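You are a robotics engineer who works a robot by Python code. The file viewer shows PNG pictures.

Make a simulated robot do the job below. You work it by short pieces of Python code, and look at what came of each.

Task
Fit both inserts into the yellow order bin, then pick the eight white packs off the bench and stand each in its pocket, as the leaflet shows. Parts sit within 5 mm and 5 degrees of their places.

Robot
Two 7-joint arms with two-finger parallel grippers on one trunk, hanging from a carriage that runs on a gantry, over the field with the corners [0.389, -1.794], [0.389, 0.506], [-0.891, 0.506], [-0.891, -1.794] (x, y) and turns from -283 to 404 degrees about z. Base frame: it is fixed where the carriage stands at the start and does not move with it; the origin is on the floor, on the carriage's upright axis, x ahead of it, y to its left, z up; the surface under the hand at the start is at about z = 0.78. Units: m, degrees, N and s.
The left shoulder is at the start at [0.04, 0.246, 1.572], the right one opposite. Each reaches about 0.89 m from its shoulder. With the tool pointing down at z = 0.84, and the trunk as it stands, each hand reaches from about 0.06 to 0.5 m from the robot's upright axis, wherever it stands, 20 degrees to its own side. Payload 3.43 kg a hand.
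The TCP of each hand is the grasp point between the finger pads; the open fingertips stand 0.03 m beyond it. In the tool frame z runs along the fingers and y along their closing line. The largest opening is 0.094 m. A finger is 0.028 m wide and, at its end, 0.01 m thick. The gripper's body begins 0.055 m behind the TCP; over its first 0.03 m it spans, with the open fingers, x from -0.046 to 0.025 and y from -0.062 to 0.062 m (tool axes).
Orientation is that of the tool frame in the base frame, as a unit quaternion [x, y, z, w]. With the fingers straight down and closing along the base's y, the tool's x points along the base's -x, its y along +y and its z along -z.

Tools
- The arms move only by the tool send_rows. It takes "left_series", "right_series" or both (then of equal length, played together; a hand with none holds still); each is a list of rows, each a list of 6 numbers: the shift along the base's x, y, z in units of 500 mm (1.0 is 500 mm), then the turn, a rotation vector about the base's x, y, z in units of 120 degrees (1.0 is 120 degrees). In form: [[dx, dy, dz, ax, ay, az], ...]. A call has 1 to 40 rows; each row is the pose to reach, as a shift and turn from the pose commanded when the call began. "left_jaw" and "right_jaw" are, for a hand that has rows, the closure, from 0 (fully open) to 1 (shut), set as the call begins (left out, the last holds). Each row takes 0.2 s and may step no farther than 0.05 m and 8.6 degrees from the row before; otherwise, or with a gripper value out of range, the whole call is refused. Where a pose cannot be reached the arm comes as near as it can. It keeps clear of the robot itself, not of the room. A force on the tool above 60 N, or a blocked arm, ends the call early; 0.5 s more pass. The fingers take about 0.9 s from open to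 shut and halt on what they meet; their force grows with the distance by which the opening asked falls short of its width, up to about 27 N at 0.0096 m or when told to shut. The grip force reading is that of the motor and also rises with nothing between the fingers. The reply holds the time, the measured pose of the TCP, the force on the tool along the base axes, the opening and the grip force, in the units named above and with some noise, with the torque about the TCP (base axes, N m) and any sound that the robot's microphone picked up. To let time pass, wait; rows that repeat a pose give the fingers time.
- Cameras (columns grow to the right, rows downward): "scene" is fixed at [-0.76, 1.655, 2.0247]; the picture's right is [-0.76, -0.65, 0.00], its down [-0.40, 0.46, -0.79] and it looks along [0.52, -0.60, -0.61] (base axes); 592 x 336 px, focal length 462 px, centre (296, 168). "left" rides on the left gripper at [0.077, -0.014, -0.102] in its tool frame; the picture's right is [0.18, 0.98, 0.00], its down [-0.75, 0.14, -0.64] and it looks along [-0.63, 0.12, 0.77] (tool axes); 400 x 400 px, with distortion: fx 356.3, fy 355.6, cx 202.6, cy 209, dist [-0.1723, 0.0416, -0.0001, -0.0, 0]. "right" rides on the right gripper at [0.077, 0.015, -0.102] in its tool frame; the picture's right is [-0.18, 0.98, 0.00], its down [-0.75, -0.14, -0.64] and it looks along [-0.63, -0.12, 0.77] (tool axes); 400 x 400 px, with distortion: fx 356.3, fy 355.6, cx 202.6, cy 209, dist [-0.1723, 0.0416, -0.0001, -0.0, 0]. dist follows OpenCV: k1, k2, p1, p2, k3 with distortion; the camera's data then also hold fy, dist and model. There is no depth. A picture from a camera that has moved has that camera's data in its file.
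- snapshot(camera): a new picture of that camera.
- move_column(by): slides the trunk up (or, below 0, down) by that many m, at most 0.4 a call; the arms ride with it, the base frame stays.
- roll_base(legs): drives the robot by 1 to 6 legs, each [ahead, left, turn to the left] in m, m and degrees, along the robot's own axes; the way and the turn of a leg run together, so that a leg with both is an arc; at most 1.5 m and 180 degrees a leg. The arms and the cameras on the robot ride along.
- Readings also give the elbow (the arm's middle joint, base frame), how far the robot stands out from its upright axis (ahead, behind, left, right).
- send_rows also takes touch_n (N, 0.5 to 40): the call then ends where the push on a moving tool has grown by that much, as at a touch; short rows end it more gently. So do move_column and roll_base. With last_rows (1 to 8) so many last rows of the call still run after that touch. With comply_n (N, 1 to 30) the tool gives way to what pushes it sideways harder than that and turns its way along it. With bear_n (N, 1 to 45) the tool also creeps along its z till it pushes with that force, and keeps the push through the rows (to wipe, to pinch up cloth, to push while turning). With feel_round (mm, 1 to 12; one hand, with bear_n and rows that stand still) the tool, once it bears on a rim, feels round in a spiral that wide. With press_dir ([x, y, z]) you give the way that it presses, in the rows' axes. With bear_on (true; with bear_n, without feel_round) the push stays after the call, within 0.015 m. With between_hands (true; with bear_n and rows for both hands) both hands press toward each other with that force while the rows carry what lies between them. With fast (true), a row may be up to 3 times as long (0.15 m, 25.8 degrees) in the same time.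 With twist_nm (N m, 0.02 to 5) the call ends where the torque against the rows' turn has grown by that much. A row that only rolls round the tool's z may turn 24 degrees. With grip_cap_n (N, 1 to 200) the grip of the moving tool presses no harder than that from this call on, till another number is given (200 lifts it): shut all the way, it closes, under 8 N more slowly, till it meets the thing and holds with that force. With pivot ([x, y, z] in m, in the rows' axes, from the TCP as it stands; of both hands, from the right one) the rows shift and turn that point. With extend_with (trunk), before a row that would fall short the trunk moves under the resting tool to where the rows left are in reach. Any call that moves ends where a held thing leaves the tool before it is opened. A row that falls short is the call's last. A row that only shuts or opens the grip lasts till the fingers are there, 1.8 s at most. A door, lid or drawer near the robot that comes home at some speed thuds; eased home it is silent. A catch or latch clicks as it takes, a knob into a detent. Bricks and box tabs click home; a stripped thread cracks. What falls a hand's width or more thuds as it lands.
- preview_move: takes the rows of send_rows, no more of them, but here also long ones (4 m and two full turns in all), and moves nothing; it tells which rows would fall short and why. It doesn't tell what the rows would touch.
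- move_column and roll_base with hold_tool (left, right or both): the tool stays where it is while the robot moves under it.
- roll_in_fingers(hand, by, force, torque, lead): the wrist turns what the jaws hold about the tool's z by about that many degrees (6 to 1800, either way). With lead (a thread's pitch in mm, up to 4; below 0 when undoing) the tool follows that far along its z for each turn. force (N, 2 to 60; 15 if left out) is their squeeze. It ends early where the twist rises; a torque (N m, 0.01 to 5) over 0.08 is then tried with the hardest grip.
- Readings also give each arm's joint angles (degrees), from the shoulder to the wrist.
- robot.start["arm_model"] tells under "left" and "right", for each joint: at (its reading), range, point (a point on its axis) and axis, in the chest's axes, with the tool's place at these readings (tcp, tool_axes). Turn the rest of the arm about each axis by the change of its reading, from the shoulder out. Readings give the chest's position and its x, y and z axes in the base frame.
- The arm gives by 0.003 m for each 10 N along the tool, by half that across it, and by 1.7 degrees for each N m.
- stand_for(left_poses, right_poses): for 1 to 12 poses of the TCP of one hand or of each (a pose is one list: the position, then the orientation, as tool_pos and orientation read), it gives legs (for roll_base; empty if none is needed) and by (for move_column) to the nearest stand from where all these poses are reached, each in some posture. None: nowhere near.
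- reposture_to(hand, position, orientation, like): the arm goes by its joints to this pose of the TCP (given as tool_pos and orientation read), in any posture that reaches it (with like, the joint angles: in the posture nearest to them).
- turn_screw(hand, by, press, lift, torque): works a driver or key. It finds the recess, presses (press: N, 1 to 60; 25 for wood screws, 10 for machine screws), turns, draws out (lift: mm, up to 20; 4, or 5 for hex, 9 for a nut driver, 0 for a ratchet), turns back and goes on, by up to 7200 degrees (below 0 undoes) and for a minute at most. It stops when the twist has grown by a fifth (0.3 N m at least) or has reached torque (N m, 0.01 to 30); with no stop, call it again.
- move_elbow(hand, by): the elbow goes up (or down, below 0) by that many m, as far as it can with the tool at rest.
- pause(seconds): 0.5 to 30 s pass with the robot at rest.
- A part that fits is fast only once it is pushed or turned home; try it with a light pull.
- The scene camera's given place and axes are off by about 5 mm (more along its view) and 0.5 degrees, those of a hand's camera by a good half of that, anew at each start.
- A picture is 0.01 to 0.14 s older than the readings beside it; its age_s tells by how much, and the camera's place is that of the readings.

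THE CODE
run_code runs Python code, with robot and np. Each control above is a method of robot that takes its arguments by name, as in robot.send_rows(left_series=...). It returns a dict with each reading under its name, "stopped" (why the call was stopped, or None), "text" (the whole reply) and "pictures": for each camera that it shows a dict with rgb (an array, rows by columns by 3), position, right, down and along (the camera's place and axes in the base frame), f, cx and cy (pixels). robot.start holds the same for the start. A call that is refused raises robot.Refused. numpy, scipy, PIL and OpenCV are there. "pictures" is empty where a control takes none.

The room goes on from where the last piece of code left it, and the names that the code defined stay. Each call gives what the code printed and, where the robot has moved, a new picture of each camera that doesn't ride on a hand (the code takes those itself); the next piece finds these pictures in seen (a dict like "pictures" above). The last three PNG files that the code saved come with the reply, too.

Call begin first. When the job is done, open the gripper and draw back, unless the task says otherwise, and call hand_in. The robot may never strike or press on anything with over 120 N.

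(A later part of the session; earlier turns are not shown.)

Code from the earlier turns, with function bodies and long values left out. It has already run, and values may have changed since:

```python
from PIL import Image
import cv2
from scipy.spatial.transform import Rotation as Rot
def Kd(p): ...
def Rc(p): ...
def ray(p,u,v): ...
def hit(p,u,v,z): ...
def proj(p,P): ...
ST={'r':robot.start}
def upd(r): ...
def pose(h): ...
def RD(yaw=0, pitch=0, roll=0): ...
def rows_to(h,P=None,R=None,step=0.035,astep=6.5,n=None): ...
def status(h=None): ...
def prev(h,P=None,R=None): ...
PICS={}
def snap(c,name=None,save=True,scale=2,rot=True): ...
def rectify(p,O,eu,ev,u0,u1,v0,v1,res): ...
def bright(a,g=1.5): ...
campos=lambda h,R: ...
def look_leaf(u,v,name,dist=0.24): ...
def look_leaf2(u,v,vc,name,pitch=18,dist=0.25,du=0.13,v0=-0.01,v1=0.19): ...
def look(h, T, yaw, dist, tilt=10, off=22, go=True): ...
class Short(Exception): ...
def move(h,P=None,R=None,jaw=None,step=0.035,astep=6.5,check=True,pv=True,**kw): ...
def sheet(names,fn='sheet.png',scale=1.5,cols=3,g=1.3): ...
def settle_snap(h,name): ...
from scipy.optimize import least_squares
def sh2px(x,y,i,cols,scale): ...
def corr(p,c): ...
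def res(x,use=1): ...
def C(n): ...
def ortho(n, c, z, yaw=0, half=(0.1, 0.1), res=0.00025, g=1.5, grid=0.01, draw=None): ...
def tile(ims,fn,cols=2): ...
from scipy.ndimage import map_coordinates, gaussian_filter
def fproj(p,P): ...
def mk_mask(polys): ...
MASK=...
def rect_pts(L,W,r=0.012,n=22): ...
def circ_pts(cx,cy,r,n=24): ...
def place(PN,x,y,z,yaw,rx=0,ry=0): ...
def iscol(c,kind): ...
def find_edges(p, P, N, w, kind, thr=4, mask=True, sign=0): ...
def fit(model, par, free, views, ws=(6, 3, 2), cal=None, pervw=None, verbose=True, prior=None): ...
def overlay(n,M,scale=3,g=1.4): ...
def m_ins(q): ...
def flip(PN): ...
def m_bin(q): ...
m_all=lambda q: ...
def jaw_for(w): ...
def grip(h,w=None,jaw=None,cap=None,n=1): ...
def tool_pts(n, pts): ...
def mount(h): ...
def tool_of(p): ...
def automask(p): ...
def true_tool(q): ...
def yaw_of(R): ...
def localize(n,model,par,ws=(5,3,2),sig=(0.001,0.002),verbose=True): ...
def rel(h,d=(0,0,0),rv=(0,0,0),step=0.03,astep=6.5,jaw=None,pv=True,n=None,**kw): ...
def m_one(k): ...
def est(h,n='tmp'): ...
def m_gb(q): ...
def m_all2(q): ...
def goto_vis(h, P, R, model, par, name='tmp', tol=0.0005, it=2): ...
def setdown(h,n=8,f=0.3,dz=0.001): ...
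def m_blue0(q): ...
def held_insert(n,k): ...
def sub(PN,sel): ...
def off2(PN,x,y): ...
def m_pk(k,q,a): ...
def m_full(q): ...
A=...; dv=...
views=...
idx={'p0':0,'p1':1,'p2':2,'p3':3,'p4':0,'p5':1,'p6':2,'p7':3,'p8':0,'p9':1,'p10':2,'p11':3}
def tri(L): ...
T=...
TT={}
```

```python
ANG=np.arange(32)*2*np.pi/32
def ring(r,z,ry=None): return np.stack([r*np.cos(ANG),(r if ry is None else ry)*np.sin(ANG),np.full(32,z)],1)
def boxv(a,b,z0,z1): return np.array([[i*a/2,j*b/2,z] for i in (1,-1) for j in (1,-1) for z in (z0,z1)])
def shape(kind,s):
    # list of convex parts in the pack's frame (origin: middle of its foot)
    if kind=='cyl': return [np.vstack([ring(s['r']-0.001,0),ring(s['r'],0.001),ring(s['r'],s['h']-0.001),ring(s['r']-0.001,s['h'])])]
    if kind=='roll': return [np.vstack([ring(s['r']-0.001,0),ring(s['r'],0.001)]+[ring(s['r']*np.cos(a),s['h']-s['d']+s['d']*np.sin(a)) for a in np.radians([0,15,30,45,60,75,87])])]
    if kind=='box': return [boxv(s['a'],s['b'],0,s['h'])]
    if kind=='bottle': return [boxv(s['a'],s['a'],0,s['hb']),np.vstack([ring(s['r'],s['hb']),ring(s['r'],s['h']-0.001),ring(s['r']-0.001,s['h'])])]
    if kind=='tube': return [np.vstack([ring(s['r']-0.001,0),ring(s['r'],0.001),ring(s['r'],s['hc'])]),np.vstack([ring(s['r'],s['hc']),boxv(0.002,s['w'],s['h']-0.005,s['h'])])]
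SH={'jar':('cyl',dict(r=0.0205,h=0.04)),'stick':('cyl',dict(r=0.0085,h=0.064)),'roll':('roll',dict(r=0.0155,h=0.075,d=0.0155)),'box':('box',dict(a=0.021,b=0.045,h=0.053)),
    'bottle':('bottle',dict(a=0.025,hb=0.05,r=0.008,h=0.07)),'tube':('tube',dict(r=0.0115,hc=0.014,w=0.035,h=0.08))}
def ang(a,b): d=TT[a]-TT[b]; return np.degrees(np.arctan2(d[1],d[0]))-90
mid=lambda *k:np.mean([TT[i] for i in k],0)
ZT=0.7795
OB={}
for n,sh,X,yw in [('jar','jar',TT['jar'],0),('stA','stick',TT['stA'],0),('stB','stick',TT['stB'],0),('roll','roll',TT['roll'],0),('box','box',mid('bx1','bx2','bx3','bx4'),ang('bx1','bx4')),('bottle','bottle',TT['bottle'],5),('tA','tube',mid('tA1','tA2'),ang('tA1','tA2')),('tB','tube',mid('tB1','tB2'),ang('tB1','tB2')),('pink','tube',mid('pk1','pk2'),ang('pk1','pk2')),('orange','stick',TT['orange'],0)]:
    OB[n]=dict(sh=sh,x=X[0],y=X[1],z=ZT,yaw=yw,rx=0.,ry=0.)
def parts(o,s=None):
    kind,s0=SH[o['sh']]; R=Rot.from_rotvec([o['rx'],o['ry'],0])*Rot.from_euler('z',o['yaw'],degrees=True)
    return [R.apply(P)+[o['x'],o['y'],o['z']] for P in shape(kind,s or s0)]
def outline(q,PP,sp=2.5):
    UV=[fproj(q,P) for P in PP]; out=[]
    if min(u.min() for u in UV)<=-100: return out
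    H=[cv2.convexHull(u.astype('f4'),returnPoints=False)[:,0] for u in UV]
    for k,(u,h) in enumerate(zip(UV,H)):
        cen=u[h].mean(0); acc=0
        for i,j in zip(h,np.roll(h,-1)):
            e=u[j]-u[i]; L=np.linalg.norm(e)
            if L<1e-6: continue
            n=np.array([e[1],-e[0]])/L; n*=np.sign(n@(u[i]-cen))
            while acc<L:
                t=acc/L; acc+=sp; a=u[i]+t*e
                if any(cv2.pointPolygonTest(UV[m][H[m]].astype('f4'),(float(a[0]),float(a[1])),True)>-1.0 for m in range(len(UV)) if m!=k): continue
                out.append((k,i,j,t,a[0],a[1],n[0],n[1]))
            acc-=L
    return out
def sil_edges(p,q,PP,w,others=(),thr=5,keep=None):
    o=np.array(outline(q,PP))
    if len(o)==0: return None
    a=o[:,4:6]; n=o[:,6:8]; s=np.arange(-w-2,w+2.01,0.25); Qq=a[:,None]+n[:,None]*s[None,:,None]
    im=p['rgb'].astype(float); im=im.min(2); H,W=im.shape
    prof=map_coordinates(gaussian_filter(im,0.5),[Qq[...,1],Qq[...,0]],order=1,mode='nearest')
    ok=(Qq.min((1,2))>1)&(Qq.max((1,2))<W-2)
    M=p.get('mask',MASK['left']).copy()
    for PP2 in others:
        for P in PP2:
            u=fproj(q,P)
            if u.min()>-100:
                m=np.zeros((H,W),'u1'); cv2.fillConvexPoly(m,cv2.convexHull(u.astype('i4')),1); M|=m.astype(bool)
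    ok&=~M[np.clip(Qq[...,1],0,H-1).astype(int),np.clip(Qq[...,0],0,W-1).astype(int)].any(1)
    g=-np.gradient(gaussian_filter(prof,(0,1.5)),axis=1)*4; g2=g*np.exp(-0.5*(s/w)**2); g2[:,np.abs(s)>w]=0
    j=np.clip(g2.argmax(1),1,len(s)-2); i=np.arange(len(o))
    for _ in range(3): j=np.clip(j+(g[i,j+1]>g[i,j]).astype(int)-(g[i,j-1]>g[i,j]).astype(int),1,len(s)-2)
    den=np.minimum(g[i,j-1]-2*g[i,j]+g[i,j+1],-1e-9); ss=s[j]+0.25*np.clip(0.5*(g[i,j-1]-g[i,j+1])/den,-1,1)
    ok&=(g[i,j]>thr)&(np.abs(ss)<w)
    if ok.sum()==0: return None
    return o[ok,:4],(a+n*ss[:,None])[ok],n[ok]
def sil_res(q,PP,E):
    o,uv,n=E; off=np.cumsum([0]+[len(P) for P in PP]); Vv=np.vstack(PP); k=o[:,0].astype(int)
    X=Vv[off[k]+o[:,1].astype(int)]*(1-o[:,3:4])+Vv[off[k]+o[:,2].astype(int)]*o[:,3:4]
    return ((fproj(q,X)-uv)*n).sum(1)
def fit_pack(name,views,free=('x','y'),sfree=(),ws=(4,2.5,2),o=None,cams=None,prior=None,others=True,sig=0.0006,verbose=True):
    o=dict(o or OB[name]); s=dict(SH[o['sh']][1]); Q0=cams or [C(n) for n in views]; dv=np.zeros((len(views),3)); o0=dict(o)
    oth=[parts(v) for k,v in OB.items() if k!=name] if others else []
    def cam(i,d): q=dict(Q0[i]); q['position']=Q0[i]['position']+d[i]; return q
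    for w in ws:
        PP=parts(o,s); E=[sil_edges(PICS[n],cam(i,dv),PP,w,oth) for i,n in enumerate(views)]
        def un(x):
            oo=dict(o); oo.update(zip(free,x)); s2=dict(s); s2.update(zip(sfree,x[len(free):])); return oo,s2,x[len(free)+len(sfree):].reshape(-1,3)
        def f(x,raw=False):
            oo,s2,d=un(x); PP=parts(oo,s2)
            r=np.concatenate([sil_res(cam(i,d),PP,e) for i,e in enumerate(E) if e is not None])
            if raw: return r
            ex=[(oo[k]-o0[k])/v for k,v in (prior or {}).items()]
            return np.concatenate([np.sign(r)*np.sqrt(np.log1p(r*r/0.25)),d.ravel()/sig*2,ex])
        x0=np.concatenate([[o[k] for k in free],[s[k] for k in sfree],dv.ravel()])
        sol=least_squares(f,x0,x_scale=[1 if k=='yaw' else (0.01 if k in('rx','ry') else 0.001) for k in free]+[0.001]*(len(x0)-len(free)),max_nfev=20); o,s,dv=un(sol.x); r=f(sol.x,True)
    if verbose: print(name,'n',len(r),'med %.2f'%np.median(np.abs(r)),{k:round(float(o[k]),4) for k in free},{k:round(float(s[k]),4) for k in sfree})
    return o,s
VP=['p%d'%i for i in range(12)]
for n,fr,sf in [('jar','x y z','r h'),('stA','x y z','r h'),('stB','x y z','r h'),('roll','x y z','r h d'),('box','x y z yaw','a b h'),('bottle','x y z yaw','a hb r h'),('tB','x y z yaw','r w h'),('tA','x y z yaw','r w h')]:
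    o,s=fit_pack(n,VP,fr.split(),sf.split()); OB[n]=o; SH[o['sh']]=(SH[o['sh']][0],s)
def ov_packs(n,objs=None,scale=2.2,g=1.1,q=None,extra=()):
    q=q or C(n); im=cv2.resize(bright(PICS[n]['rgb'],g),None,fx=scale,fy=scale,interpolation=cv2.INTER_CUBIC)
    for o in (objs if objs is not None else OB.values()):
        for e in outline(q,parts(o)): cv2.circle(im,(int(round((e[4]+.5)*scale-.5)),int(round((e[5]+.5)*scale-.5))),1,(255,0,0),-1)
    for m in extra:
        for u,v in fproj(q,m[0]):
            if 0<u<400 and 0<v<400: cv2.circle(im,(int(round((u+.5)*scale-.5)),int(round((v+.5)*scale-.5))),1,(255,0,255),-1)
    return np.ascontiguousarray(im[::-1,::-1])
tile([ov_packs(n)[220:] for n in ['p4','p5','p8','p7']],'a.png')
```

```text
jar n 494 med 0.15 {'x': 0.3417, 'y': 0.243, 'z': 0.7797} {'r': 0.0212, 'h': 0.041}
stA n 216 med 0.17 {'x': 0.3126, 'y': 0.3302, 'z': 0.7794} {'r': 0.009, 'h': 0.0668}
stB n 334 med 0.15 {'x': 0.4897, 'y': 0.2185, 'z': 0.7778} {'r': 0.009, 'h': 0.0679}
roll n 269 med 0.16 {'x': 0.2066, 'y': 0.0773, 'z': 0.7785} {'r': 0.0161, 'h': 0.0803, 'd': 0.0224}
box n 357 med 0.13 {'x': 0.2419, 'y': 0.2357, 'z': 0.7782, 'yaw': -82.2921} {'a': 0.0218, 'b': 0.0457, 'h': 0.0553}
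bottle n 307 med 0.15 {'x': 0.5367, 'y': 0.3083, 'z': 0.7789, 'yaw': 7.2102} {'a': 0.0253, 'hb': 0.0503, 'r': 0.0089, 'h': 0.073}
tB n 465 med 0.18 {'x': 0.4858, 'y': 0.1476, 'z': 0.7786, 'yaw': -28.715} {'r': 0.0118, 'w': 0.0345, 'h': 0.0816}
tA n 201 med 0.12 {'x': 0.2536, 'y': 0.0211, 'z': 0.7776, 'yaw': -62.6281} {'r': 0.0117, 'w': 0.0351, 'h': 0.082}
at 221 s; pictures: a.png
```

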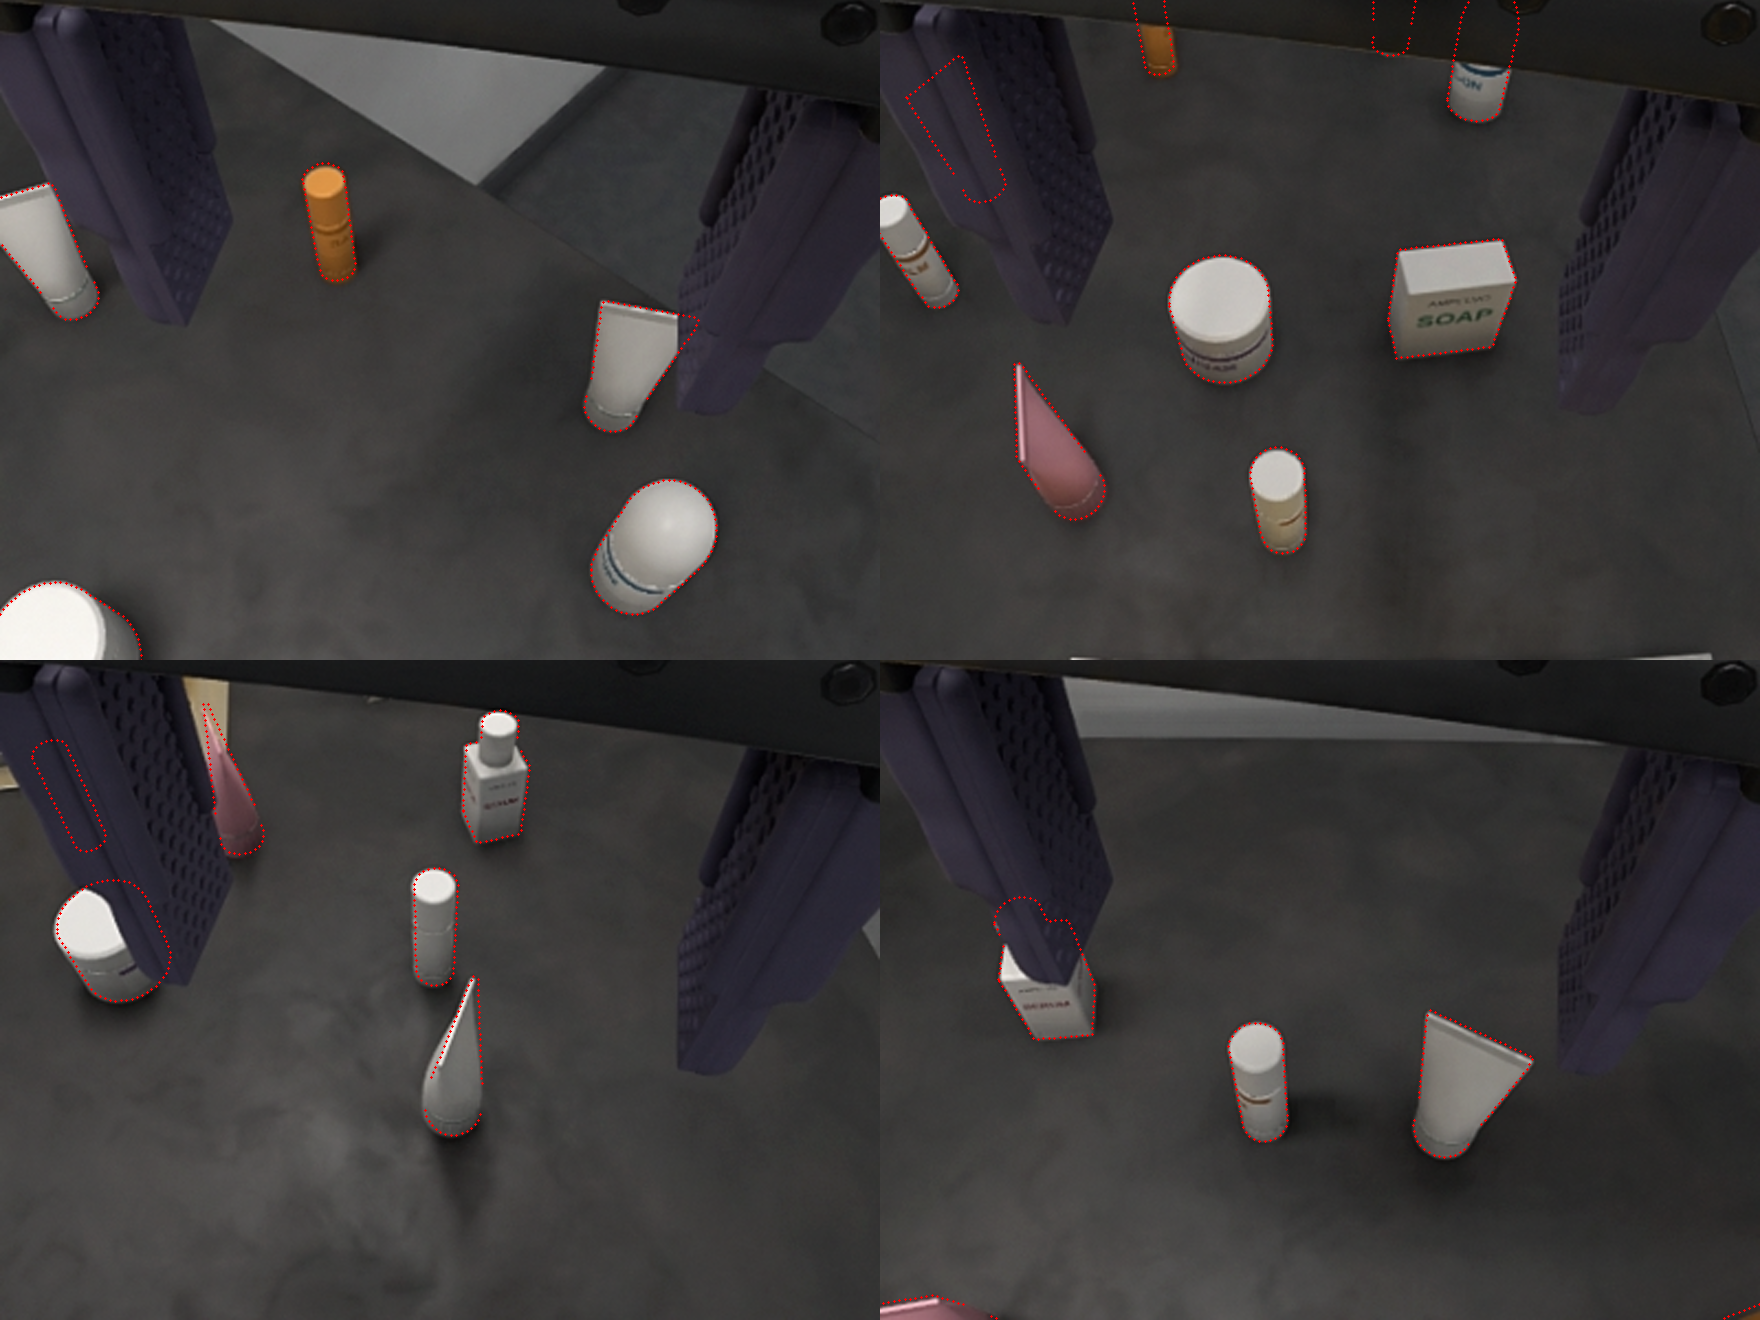

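```python
# pocket depth: the floor's far edge (floor bright, wall dark)
def depth(k,cx,cy,r,views,a):
    best=[]
    for n in views:
        q=C(n); im=PICS[n]['rgb'].astype(float).sum(2); sc=[]; ds=np.arange(0.008,0.032,0.0005)
        for d in ds:
            P,N=place(circ_pts(cx,cy,r,72),a[0],a[1],a[2]-d,a[3]); v=P.mean(0)-q['position']; v[2]=0; v/=np.linalg.norm(v); s_=(N@v)>0.8
            u1=fproj(q,P[s_]-N[s_]*0.0008); u2=fproj(q,P[s_]+[0,0,0.002])
            sc.append((map_coordinates(im,u1.T[::-1],order=1)-map_coordinates(im,u2.T[::-1],order=1)).mean())
        best.append(ds[np.argmax(sc)])
    print(k,np.round(best,4))
ag=(A['g0x'],A['g0y'],A['z'],A['g0yaw']); ab=(A['bx'],A['by'],A['z'],A['byaw'])
VG=['gr%d'%i for i in range(6)]; VBl=['bl%d'%i for i in range(8)]
depth('jar',.041,-.031,.0224,VG,ag); depth('t1',.041,.031,.0131,VG,ag); depth('t2',-.041,-.031,.0131,VG,ag)
depth('roll',.041,-.031,.017,VBl,ab); depth('s1',.041,.031,.010,VBl,ab); depth('s2',-.041,-.031,.010,VBl,ab)
for o in OB.values(): o['z']=0.779
SH['jar'][1]['h']=0.0415; SH['stick'][1]['h']=0.067; SH['roll'][1]['h']=0.080; SH['box'][1]['h']=0.0547; SH['tube'][1]['h']=0.081
def base_to(x,y):
    c=ST['r']['chest position']; hd=ST['r']['robot x, y, heading'][2]
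    upd(robot.roll_base(legs=[[x-c[0],y-c[1],0]]))
move('left',[0.30,0.22,0.98],RD(0))
upd(robot.move_column(by=-0.04))
base_to(-0.08,0.02)
def hover(name,tyaw,opening,dz=0.045):
    o=OB[name]; top=o['z']+SH[o['sh']][1]['h']
    move('left',[o['x'],o['y'],max(0.94,top+dz)],RD(tyaw),jaw=jaw_for(opening))
    move('left',[o['x'],o['y'],top+dz],RD(tyaw))
def see_pack(name,pic,free=('x','y'),prior=None,o=None,ws=(5,3,2)):
    p=settle_snap('left',pic); automask(p); Rt,pt=true_tool(C(pic))
    o,_=fit_pack(name,[pic],free,o=o,sig=1e-6,prior=prior,ws=ws)
    return o,Rt,pt
hover('jar',0,0.062)
o,Rt,pt=see_pack('jar','j0'); print(pt,yaw_of(Rt),Rt.as_matrix()[:,2]); status('left')
Image.fromarray(ov_packs('j0',[o])).save('a.png')
```

```text
jar [0.0165 0.0205 0.0185 0.018  0.0145 0.0185]
t1 [0.017  0.02   0.018  0.0175 0.014  0.018 ]
t2 [0.016  0.0195 0.0315 0.0315 0.0135 0.0175]
roll [0.019  0.016  0.018  0.019  0.0155 0.0165 0.0175 0.0185]
s1 [0.0195 0.0155 0.0185 0.018  0.014  0.017  0.0315 0.018 ]
s2 [0.0205 0.016  0.0175 0.019  0.016  0.017  0.0175 0.0185]
OFF by [ 0.004  -0.0009  0.0013]
jar n 127 med 0.19 {'x': 0.3411, 'y': 0.2428} {}
[0.3389 0.2436 0.8661] 0.1305681126321709 [ 0.0013 -0.005  -1.    ]
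left pos [0.3388 0.2441 0.8659] yaw 0.2 z [ 0.002 -0.004 -1.   ] F [-0.8, 0.1, -0.1] M [-0.01, -0.02, 0.0] w 0.0616 gf 0.1 q [3.4, -5.8, 1.2, 67.9, 17.0, -70.3, -16.9]
base [-0.0765, 0.0175, -0.1] chest [-0.0797, 0.0183, 1.5376] t 227.2
at 227 s; pictures: scene, a.png
```

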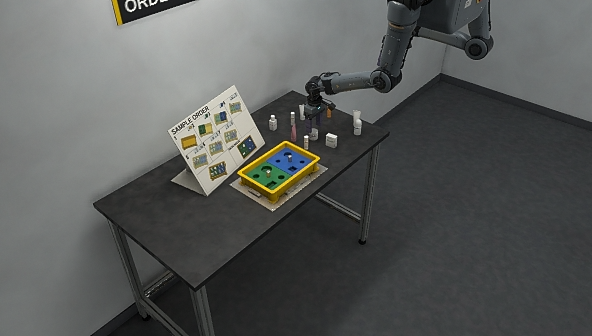

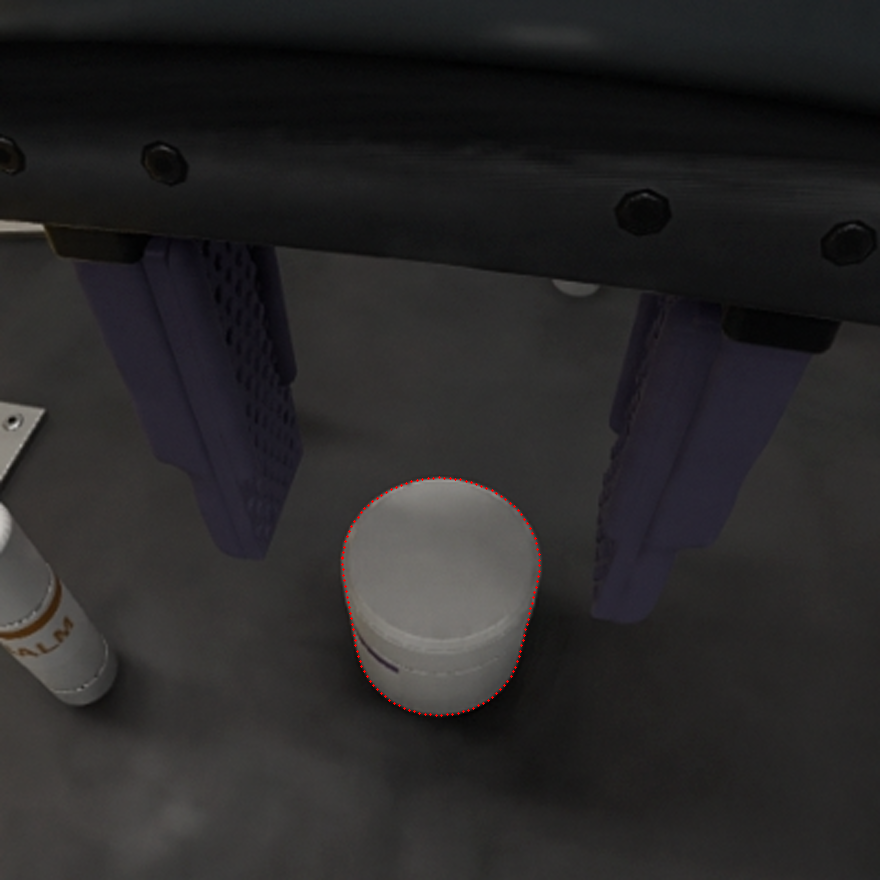

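```python
def center_down(name,o,Rt,pt,z,tyaw,pic,free=('x','y'),prior=None):
    rv=(RD(tyaw)*Rt.inv()).as_rotvec(degrees=True)
    rel('left',[o['x']-pt[0],o['y']-pt[1],0],rv)
    rel('left',[0,0,z-pt[2]],step=0.005,touch_n=3)
    o,Rt,pt=see_pack(name,pic,free,prior,o=o); print(' at',pt,'pack-tool mm',1000*(o['x']-pt[0]),1000*(o['y']-pt[1]),'yaw',yaw_of(Rt))
    return o,Rt,pt
def in_hand(name,pic,o,Rt0,pt0,free=('x','y','z','rx','ry'),prior=None):
    # carry the pose o (seen with the tool at Rt0, pt0) along with the tool and refit it
    p=settle_snap('left',pic); automask(p); Rt,pt=true_tool(C(pic)); o=carry(o,Rt0,pt0,Rt,pt)
    pr=dict(z=0.0005,rx=0.02,ry=0.02,x=0.002,y=0.002); pr.update(prior or {}); pr={k:v for k,v in pr.items() if k in free}
    o,_=fit_pack(name,[pic],free,o=o,sig=1e-6,prior=pr,others=False,ws=(4,2.5,2))
    print(' foot-tool mm',1000*(np.array([o['x'],o['y'],o['z']])-pt),'tilt deg',np.degrees([o['rx'],o['ry']]),'yaw-tool %.2f'%(o['yaw']-yaw_of(Rt)))
    return o,Rt,pt
def carry(o,Rt0,pt0,Rt,pt):
    D=Rt*Rt0.inv(); X=D.apply(np.array([o['x'],o['y'],o['z']])-pt0)+pt
    R=D*Rot.from_rotvec([o['rx'],o['ry'],0])*Rot.from_euler('z',o['yaw'],degrees=True)
    z=R.apply([0,0,1.]); rv=np.cross([0,0,1.],z); Ry=Rot.from_rotvec(rv).inv()*R
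    return dict(o,x=X[0],y=X[1],z=X[2],rx=rv[0],ry=rv[1],yaw=Ry.as_euler('zyx',degrees=True)[0])
o,Rt,pt=center_down('jar',o,Rt,pt,0.8355,0,'j1')
if np.hypot(o['x']-pt[0],o['y']-pt[1])>0.0008:
    rel('left',[o['x']-pt[0],o['y']-pt[1],0]); o,Rt,pt=see_pack('jar','j1',o=o); print(1000*(o['x']-pt[0]),1000*(o['y']-pt[1]))
grip('left',jaw=1,cap=12); status('left')
rel('left',[0,0,0.03],step=0.008)
o,Rt,pt=in_hand('jar','j2',o,Rt,pt); status('left')
tile([ov_packs('j1',[],g=1.5),ov_packs('j2',[o],g=1.5)],'a.png')
```

```text
jar n 142 med 0.18 {'x': 0.3417, 'y': 0.244} {}
 at [0.3408 0.2443 0.8332] pack-tool mm 0.9330143259629331 -0.23523367902705816 yaw 0.1263817740838227
jar n 138 med 0.29 {'x': 0.3417, 'y': 0.2424} {}
0.6800427711205481 0.6115465744737925
left pos [0.3426 0.2416 0.8326] yaw 0.1 z [ 0.008  0.004 -1.   ] F [0.1, 0.5, -0.4] M [0.01, 0.02, -0.01] w 0.0423 gf 10.4 q [6.7, -6.2, 3.1, 58.1, 14.8, -63.3, -15.7]
base [-0.0765, 0.0175, -0.1] chest [-0.0797, 0.0183, 1.5376] t 232.6
jar n 92 med 0.13 {'x': 0.3419, 'y': 0.2413, 'z': 0.8085, 'rx': 0.003, 'ry': 0.0111} {}
 foot-tool mm [  0.3621   0.2576 -54.3487] tilt deg [0.1696 0.6336] yaw-tool -0.06
left pos [0.342  0.2412 0.8634] yaw 0.1 z [ 0.008  0.004 -1.   ] F [0.7, -0.4, -0.3] M [0.05, 0.0, 0.01] w 0.0423 gf 9.8 q [3.9, -5.8, 0.8, 66.7, 16.9, -69.2, -16.3]
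base [-0.0766, 0.0175, -0.1] chest [-0.0798, 0.0183, 1.5376] t 234.4
at 234 s; pictures: scene, a.png
```

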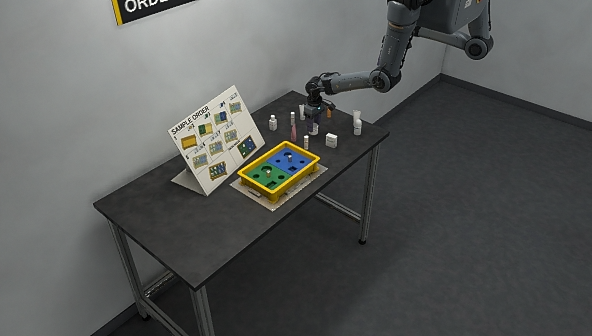

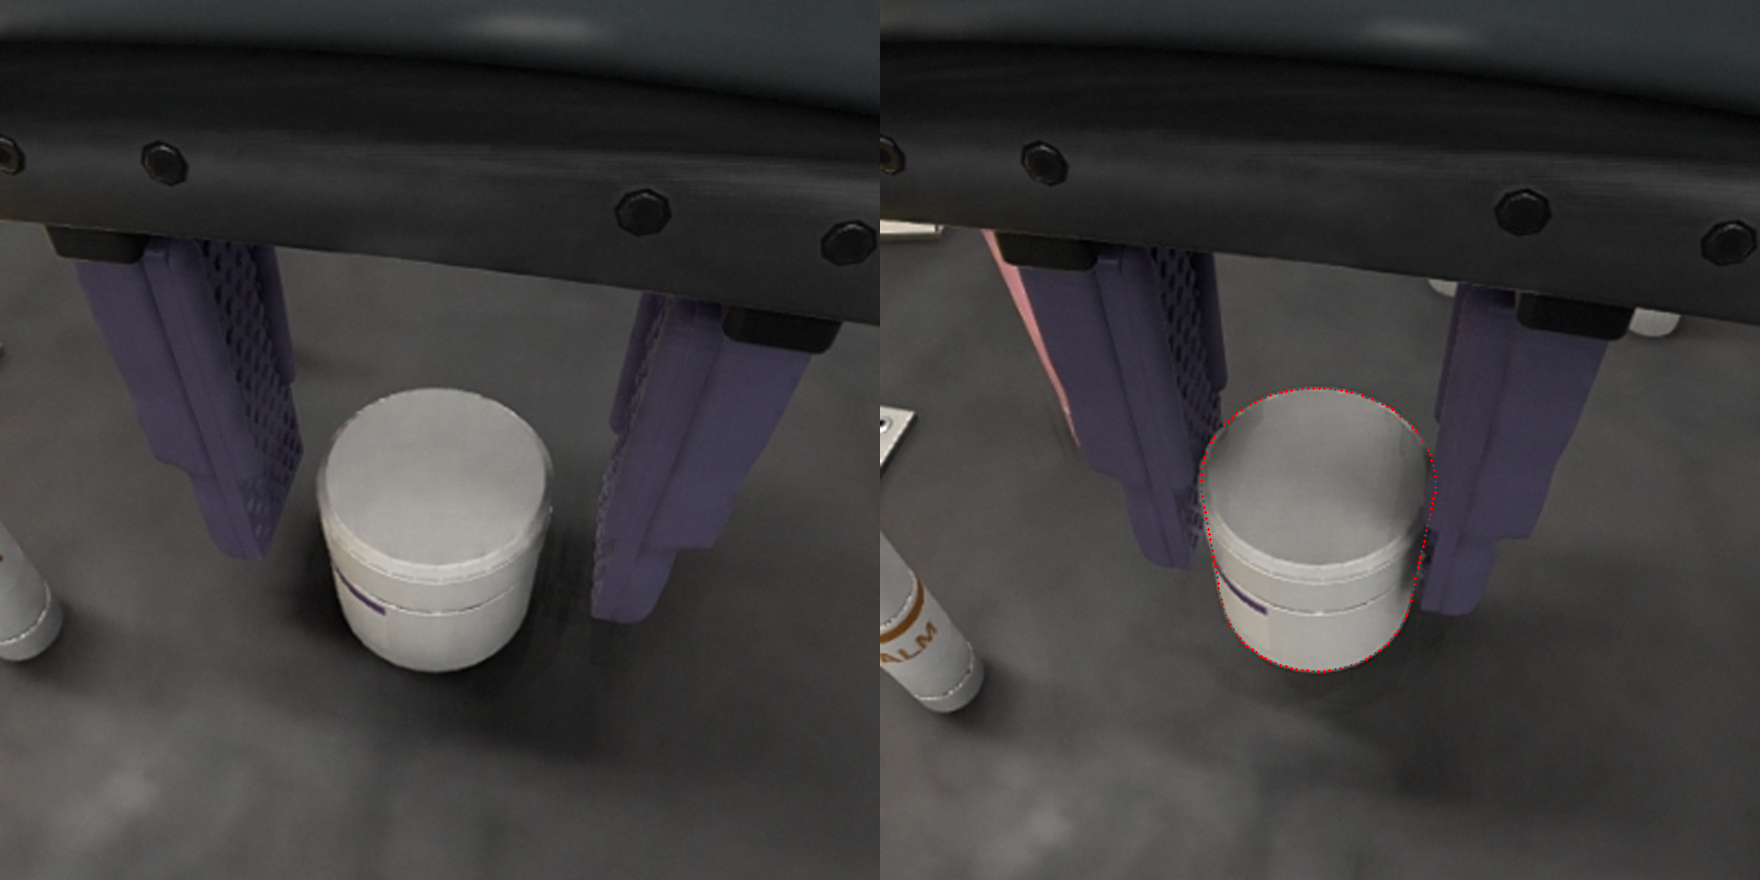

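```python
def pocket(k,sx,sy):
    c=(A['gx'],A['gy'],A['gyaw']) if k=='g' else (A['Bx'],A['By'],A['Byaw']); a=np.radians(c[2]); x,y=sx*0.041,sy*0.031
    return np.array([c[0]+x*np.cos(a)-y*np.sin(a),c[1]+x*np.sin(a)+y*np.cos(a)])
POCK={'jar':('g',1,-1),'tA':('g',1,1),'tB':('g',-1,-1),'box':('g',-1,1),'roll':('b',1,-1),'stA':('b',1,1),'stB':('b',-1,-1),'bottle':('b',-1,1)}
ZI=0.8217; ZF=ZI-0.018
def hullmask(q,PPs,grow=7):
    m=np.zeros((400,400),'u1')
    for P in PPs:
        u=fproj(q,P); u=u[u.min(1)>-100]
        if len(u)>2: cv2.fillConvexPoly(m,cv2.convexHull(u.astype('i4')),1)
    return cv2.dilate(m,np.ones((grow,grow),'u1')).astype(bool)
def knobs(): return [np.vstack([ring(0.008,ZI),ring(0.008,ZI+0.03)])+[A[a],A[b],0] for a,b in (('gx','gy'),('Bx','By'))]
def loc_bin(pic,name=None,o=None):
    p=PICS[pic]; automask(p); m0=p['mask'].copy(); q=C(pic)
    PPs=knobs()+[P for k,v in OB.items() if k!=name for P in parts(v)]+(parts(o) if o else [])
    p['mask']=m0|hullmask(q,PPs)
    _,_,dv=fit(m_full,A,[],[pic],ws=(4,2.5,1.5),pervw=(0.001,0.0015),verbose=False); p['mask']=m0
    q=corr(q,dv[0]); p['loc']=q; return (q,)+true_tool(q)
def over_pocket(name,pic,H,refit=True,free=('x','y','z','rx','ry')):
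    # H: (pose, tool R, tool p) of the held pack; returns the pose in the bin's frame
    o,Rt0,pt0=H
    p=settle_snap('left',pic); Rn,pn=true_tool(C(pic))
    q,Rt,pt=loc_bin(pic,name,carry(o,Rt0,pt0,Rn,pn)); o=carry(o,Rt0,pt0,Rt,pt); o1=dict(o)
    if refit:
        pr={k:v for k,v in dict(z=0.0003,rx=0.01,ry=0.01,x=0.001,y=0.001,yaw=1).items() if k in free}
        o,_=fit_pack(name,[pic],free,o=o,cams=[q],sig=1e-6,prior=pr,ws=(3,2),verbose=False)
    e=pocket(*POCK[name])-[o['x'],o['y']]
    print(' tool',pt,'foot z %.4f'%o['z'],'to pocket mm',e*1000,'(refit moved',1000*np.array([o[k]-o1[k] for k in 'xyz']),') tilt',np.degrees([o['rx'],o['ry']]),'yaw %.2f'%o['yaw'],'F',ST['r']['left_wrist_force'])
    return (o,Rt,pt),e
def show(pic,H,g=1.4): return ov_packs(pic,[H[0]] if H else [],q=PICS[pic].get('loc'),g=g,extra=m_full(A)[2:])
H=(o,Rt,pt)
rel('left',[0,0,0.10],step=0.025)
base_to(-0.08,0.30)
pk=pocket(*POCK['jar'])
move('left',[pk[0],pk[1],0.96],RD(0),step=0.025)
move('left',[pk[0],pk[1],0.895],RD(0),step=0.02)
H,e=over_pocket('jar','j3',H)
Image.fromarray(show('j3',H)).save('a.png')
```

```text
tool [0.3087 0.59   0.895 ] foot z 0.8412 to pocket mm [1.6568 0.7735] (refit moved [-0.3129 -0.0531  0.5146] ) tilt [-0.0255  1.7493] yaw 0.01 F [0.9, -0.5, -0.9]
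at 240 s; pictures: scene, a.png
```

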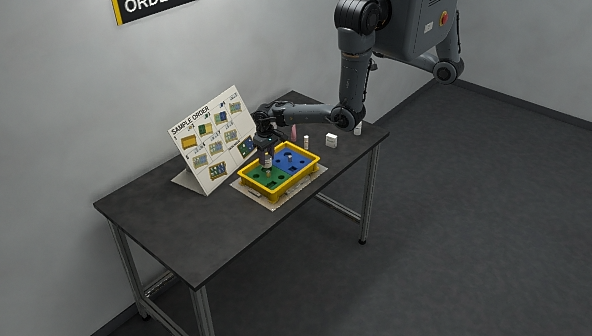

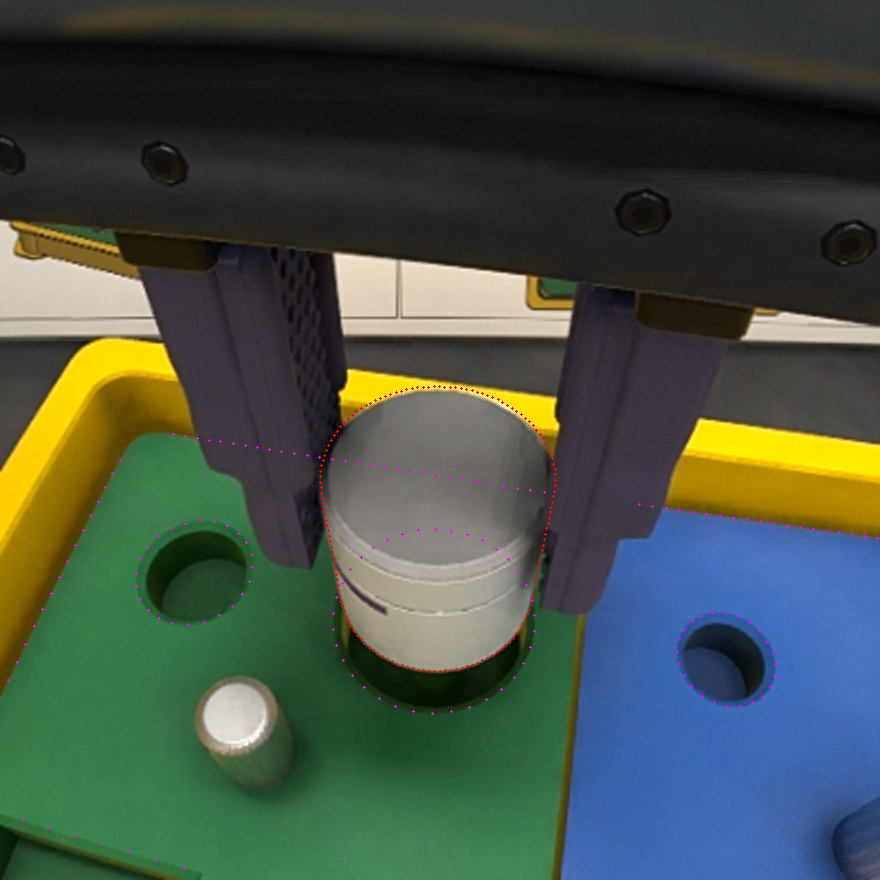

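```python
def approach(name,H,e,pic,zfoot=ZI+0.004,tol=0.0007,refit=False):
    rel('left',[e[0],e[1],zfoot-H[0]['z']],step=0.008)
    for i in range(4):
        H,e=over_pocket(name,pic,H,refit=refit)
        if np.linalg.norm(e)<tol: break
        rel('left',[e[0]*0.8,e[1]*0.8,0])
    return H,e
def lower(name,H,pic,extra=0.003,touch=2.5):
    r=rel('left',[0,0,ZF-extra-H[0]['z']],step=0.002,touch_n=touch)
    H,e=over_pocket(name,pic,H,refit=False); print(' foot over pocket floor mm %.1f'%(1000*(H[0]['z']-ZF)),'w',ST['r']['left_grip_width'])
    return H,e
H=(carry(o,Rt,pt,H[1],H[2]),H[1],H[2]); e=pk-[H[0]['x'],H[0]['y']]
H,e=approach('jar',H,e,'j4')
H,e=lower('jar',H,'j5')
tile([show('j4',None),show('j5',H)],'a.png')
```

```text
tool [0.3094 0.5909 0.8803] foot z 0.8260 to pocket mm [ 0.6926 -0.2137] (refit moved [0. 0. 0.] ) tilt [0.1515 1.1468] yaw 0.00 F [0.3, -0.3, -1.7]
 tool [0.3093 0.591  0.8803] foot z 0.8260 to pocket mm [ 0.7466 -0.3034] (refit moved [0. 0. 0.] ) tilt [0.1619 1.1596] yaw 0.01 F [0.2, -0.7, 0.2]
 tool [0.3107 0.5909 0.8801] foot z 0.8258 to pocket mm [-0.6605 -0.182 ] (refit moved [0. 0. 0.] ) tilt [0.1999 1.0919] yaw 0.01 F [-0.5, 0.5, -0.3]
STOPPED: stopped in row 13 (left hand): the force on the tool changed by as much as was asked; the commanded pose now lies on the row's line, as far along as the tool got
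 tool [0.3106 0.5906 0.8596] foot z 0.8053 to pocket mm [-0.5972  0.0837] (refit moved [0. 0. 0.] ) tilt [0.1539 1.1013] yaw 0.03 F [-1.1, -0.6, 0.3]
 foot over pocket floor mm 1.6 w 0.0423
at 247 s; pictures: scene, a.png
```

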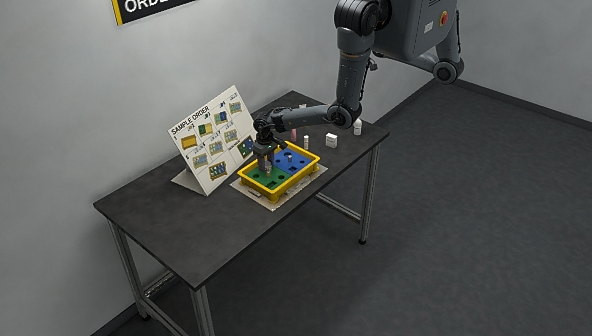

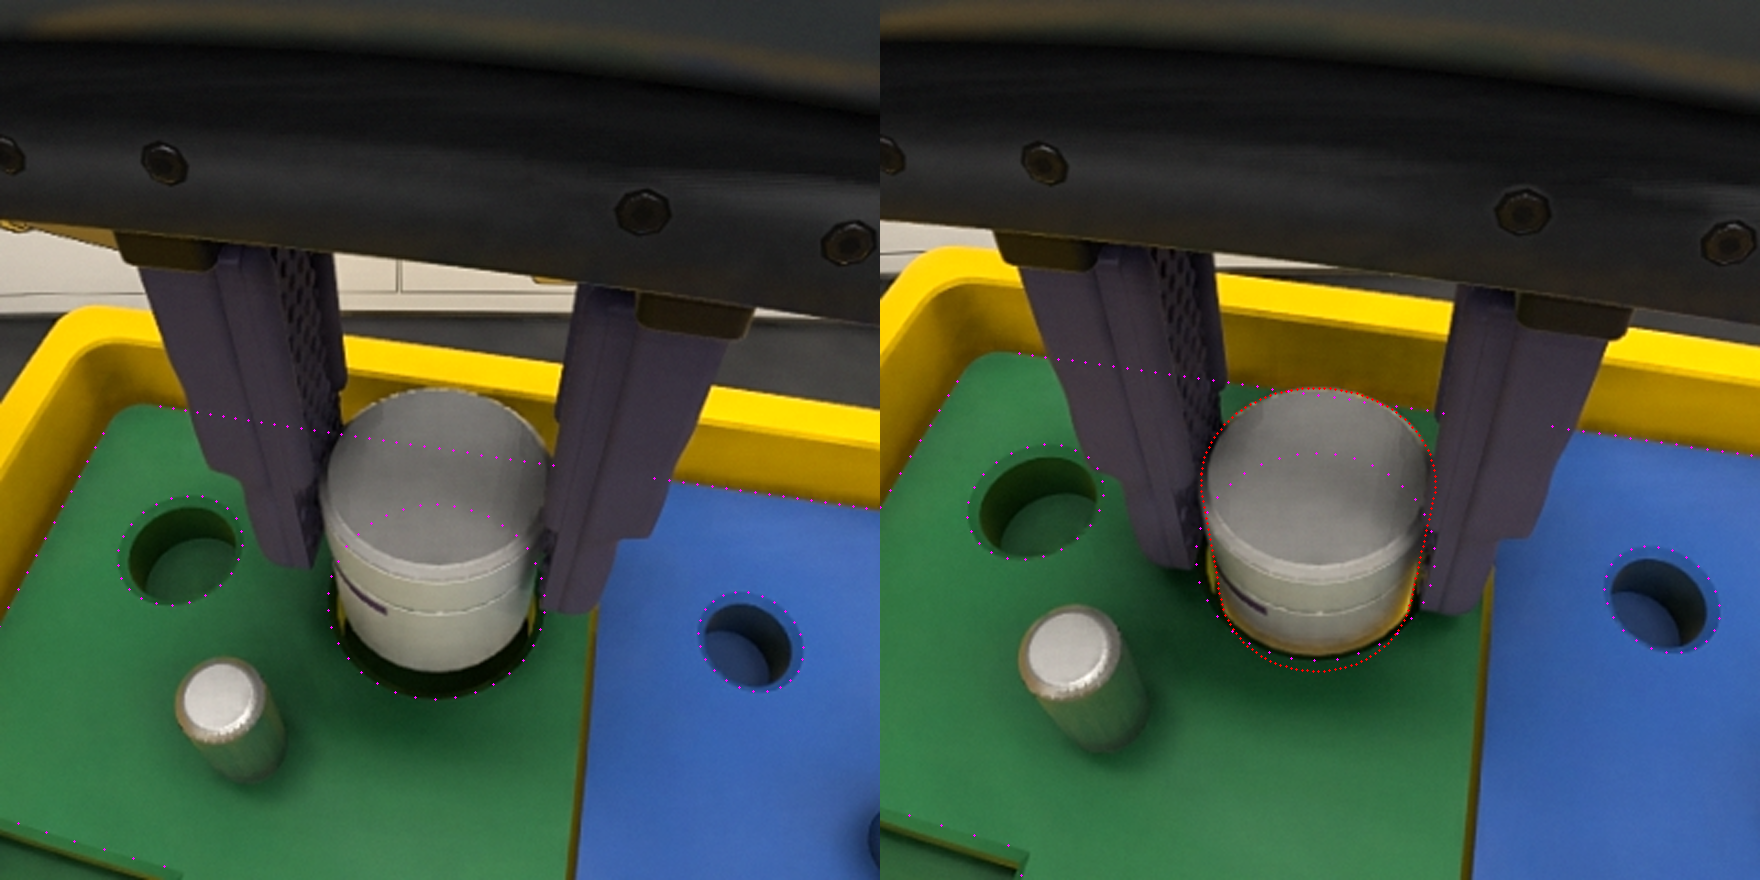

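```python
def release(name,H,w,pic):
    grip('left',w,n=3)
    o=dict(H[0]); o.update(z=ZF,rx=0.,ry=0.); OB[name]=o
    top=ZF+SH[o['sh']][1]['h']
    rel('left',[0,0,top+0.045-H[2][2]],step=0.008)
    settle_snap('left',pic); q,Rt,pt=loc_bin(pic,name,o)
    im=ov_packs(pic,[o],q=q,g=1.4)
    rel('left',[0,0,0.965-pt[2]],step=0.025)
    return im
im=release('jar',H,0.056,'j6')
base_to(-0.08,-0.17)
hover('tA',27.4,0.03)
o,Rt,pt=see_pack('tA','t0',('x','y','yaw')); print(pt,yaw_of(Rt),Rt.as_matrix()[:,2]); status('left')
tile([im,ov_packs('t0',[o],g=1.4)],'a.png')
```

```text
tA n 63 med 0.43 {'x': 0.2521, 'y': 0.0209, 'yaw': -64.2374} {}
[0.2534 0.0209 0.9024] 27.417450922672785 [-0.001  -0.0005 -1.    ]
left pos [0.2543 0.0213 0.9038] yaw 27.4 z [ 0.0005 -0.0019 -1.    ] F [0.0, -0.6, -0.1] M [-0.02, -0.04, 0.0] w 0.0303 gf 0.2 q [-12.1, -6.3, -8.1, 88.9, 32.5, -75.6, 2.8]
base [-0.0848, -0.168, -0.2] chest [-0.0815, -0.1682, 1.5372] t 257.7
at 258 s; pictures: scene, a.png
```

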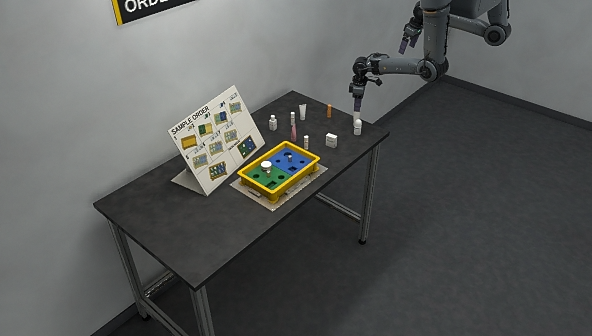

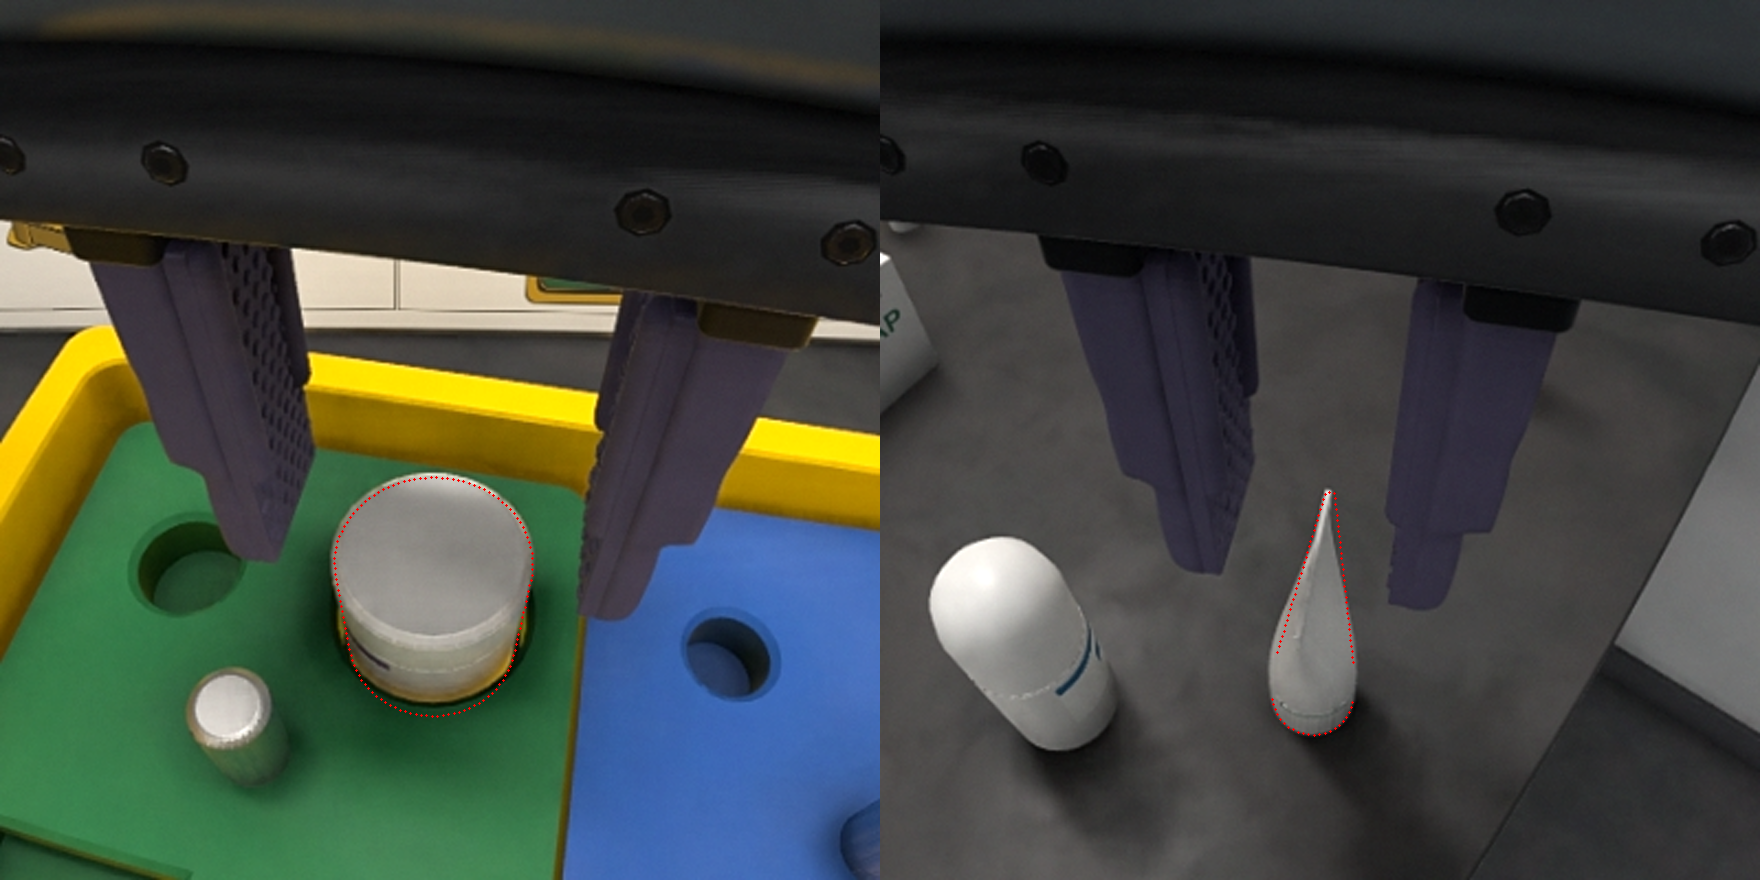

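```python
_shape=shape
def shape(kind,s):
    if kind!='tube': return _shape(kind,s)
    L=[]; H_=s['h']-0.005-s['hc']
    for t,b in zip([0,0.2,0.4,0.6,0.8],[s['r0'],s['b1'],s['b2'],s['b3'],s['b4']]):
        L.append(ring(b,s['hc']+t*H_,s['r0']+(s['w']/2-s['r0'])*t))
    return [np.vstack([ring(s['r']-0.001,0),ring(s['r'],0.001),ring(s['r'],s['hc'])]),np.vstack(L+[boxv(0.002,s['w'],s['h']-0.005,s['h'])])]
SH['tube'][1].update(r0=0.0118,b1=0.0108,b2=0.009,b3=0.0066,b4=0.0038)
OB['tB'],s=fit_pack('tB',VP,['x','y','yaw'],['r','r0','w','h','b1','b2','b3','b4'],ws=(3,2,2)); SH['tube']=('tube',s)
OB['tA'],s=fit_pack('tA',VP+['t0'],['x','y','yaw'],['r','r0','w','h','b1','b2','b3','b4'],ws=(3,2,2))
o,Rt,pt=see_pack('tA','t0',('x','y','yaw'),prior={'yaw':1.0}); print(pt)
tile([ov_packs('p8')[450:750,300:600].repeat(2,0).repeat(2,1),ov_packs('t0',[o],g=1.4)[450:750,300:600].repeat(2,0).repeat(2,1),ov_packs('p6')[250:550,300:600].repeat(2,0).repeat(2,1)],'a.png',3)
```

```text
Traceback (most recent call last):
  File "code44", line 10, in <module>
    OB['tB'],s=fit_pack('tB',VP,['x','y','yaw'],['r','r0','w','h','b1','b2','b3','b4'],ws=(3,2,2)); SH['tube']=('tube',s)
               ~~~~~~~~^^^^^^^^^^^^^^^^^^^^^^^^^^^^^^^^^^^^^^^^^^^^^^^^^^^^^^^^^^^^^^^^^^^^^^^^^^^
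  File "code38", line 79, in fit_pack
    sol=least_squares(f,x0,x_scale=[1 if k=='yaw' else (0.01 if k in('rx','ry') else 0.001) for k in free]+[0.001]*(len(x0)-len(free)),max_nfev=20); o,s,dv=un(sol.x); r=f(sol.x,True)
  File "code38", line 74, in f
    r=np.concatenate([sil_res(cam(i,d),PP,e) for i,e in enumerate(E) if e is not None])
ValueError: need at least one array to concatenate
at 258 s; pictures: none, as the robot has not moved
```

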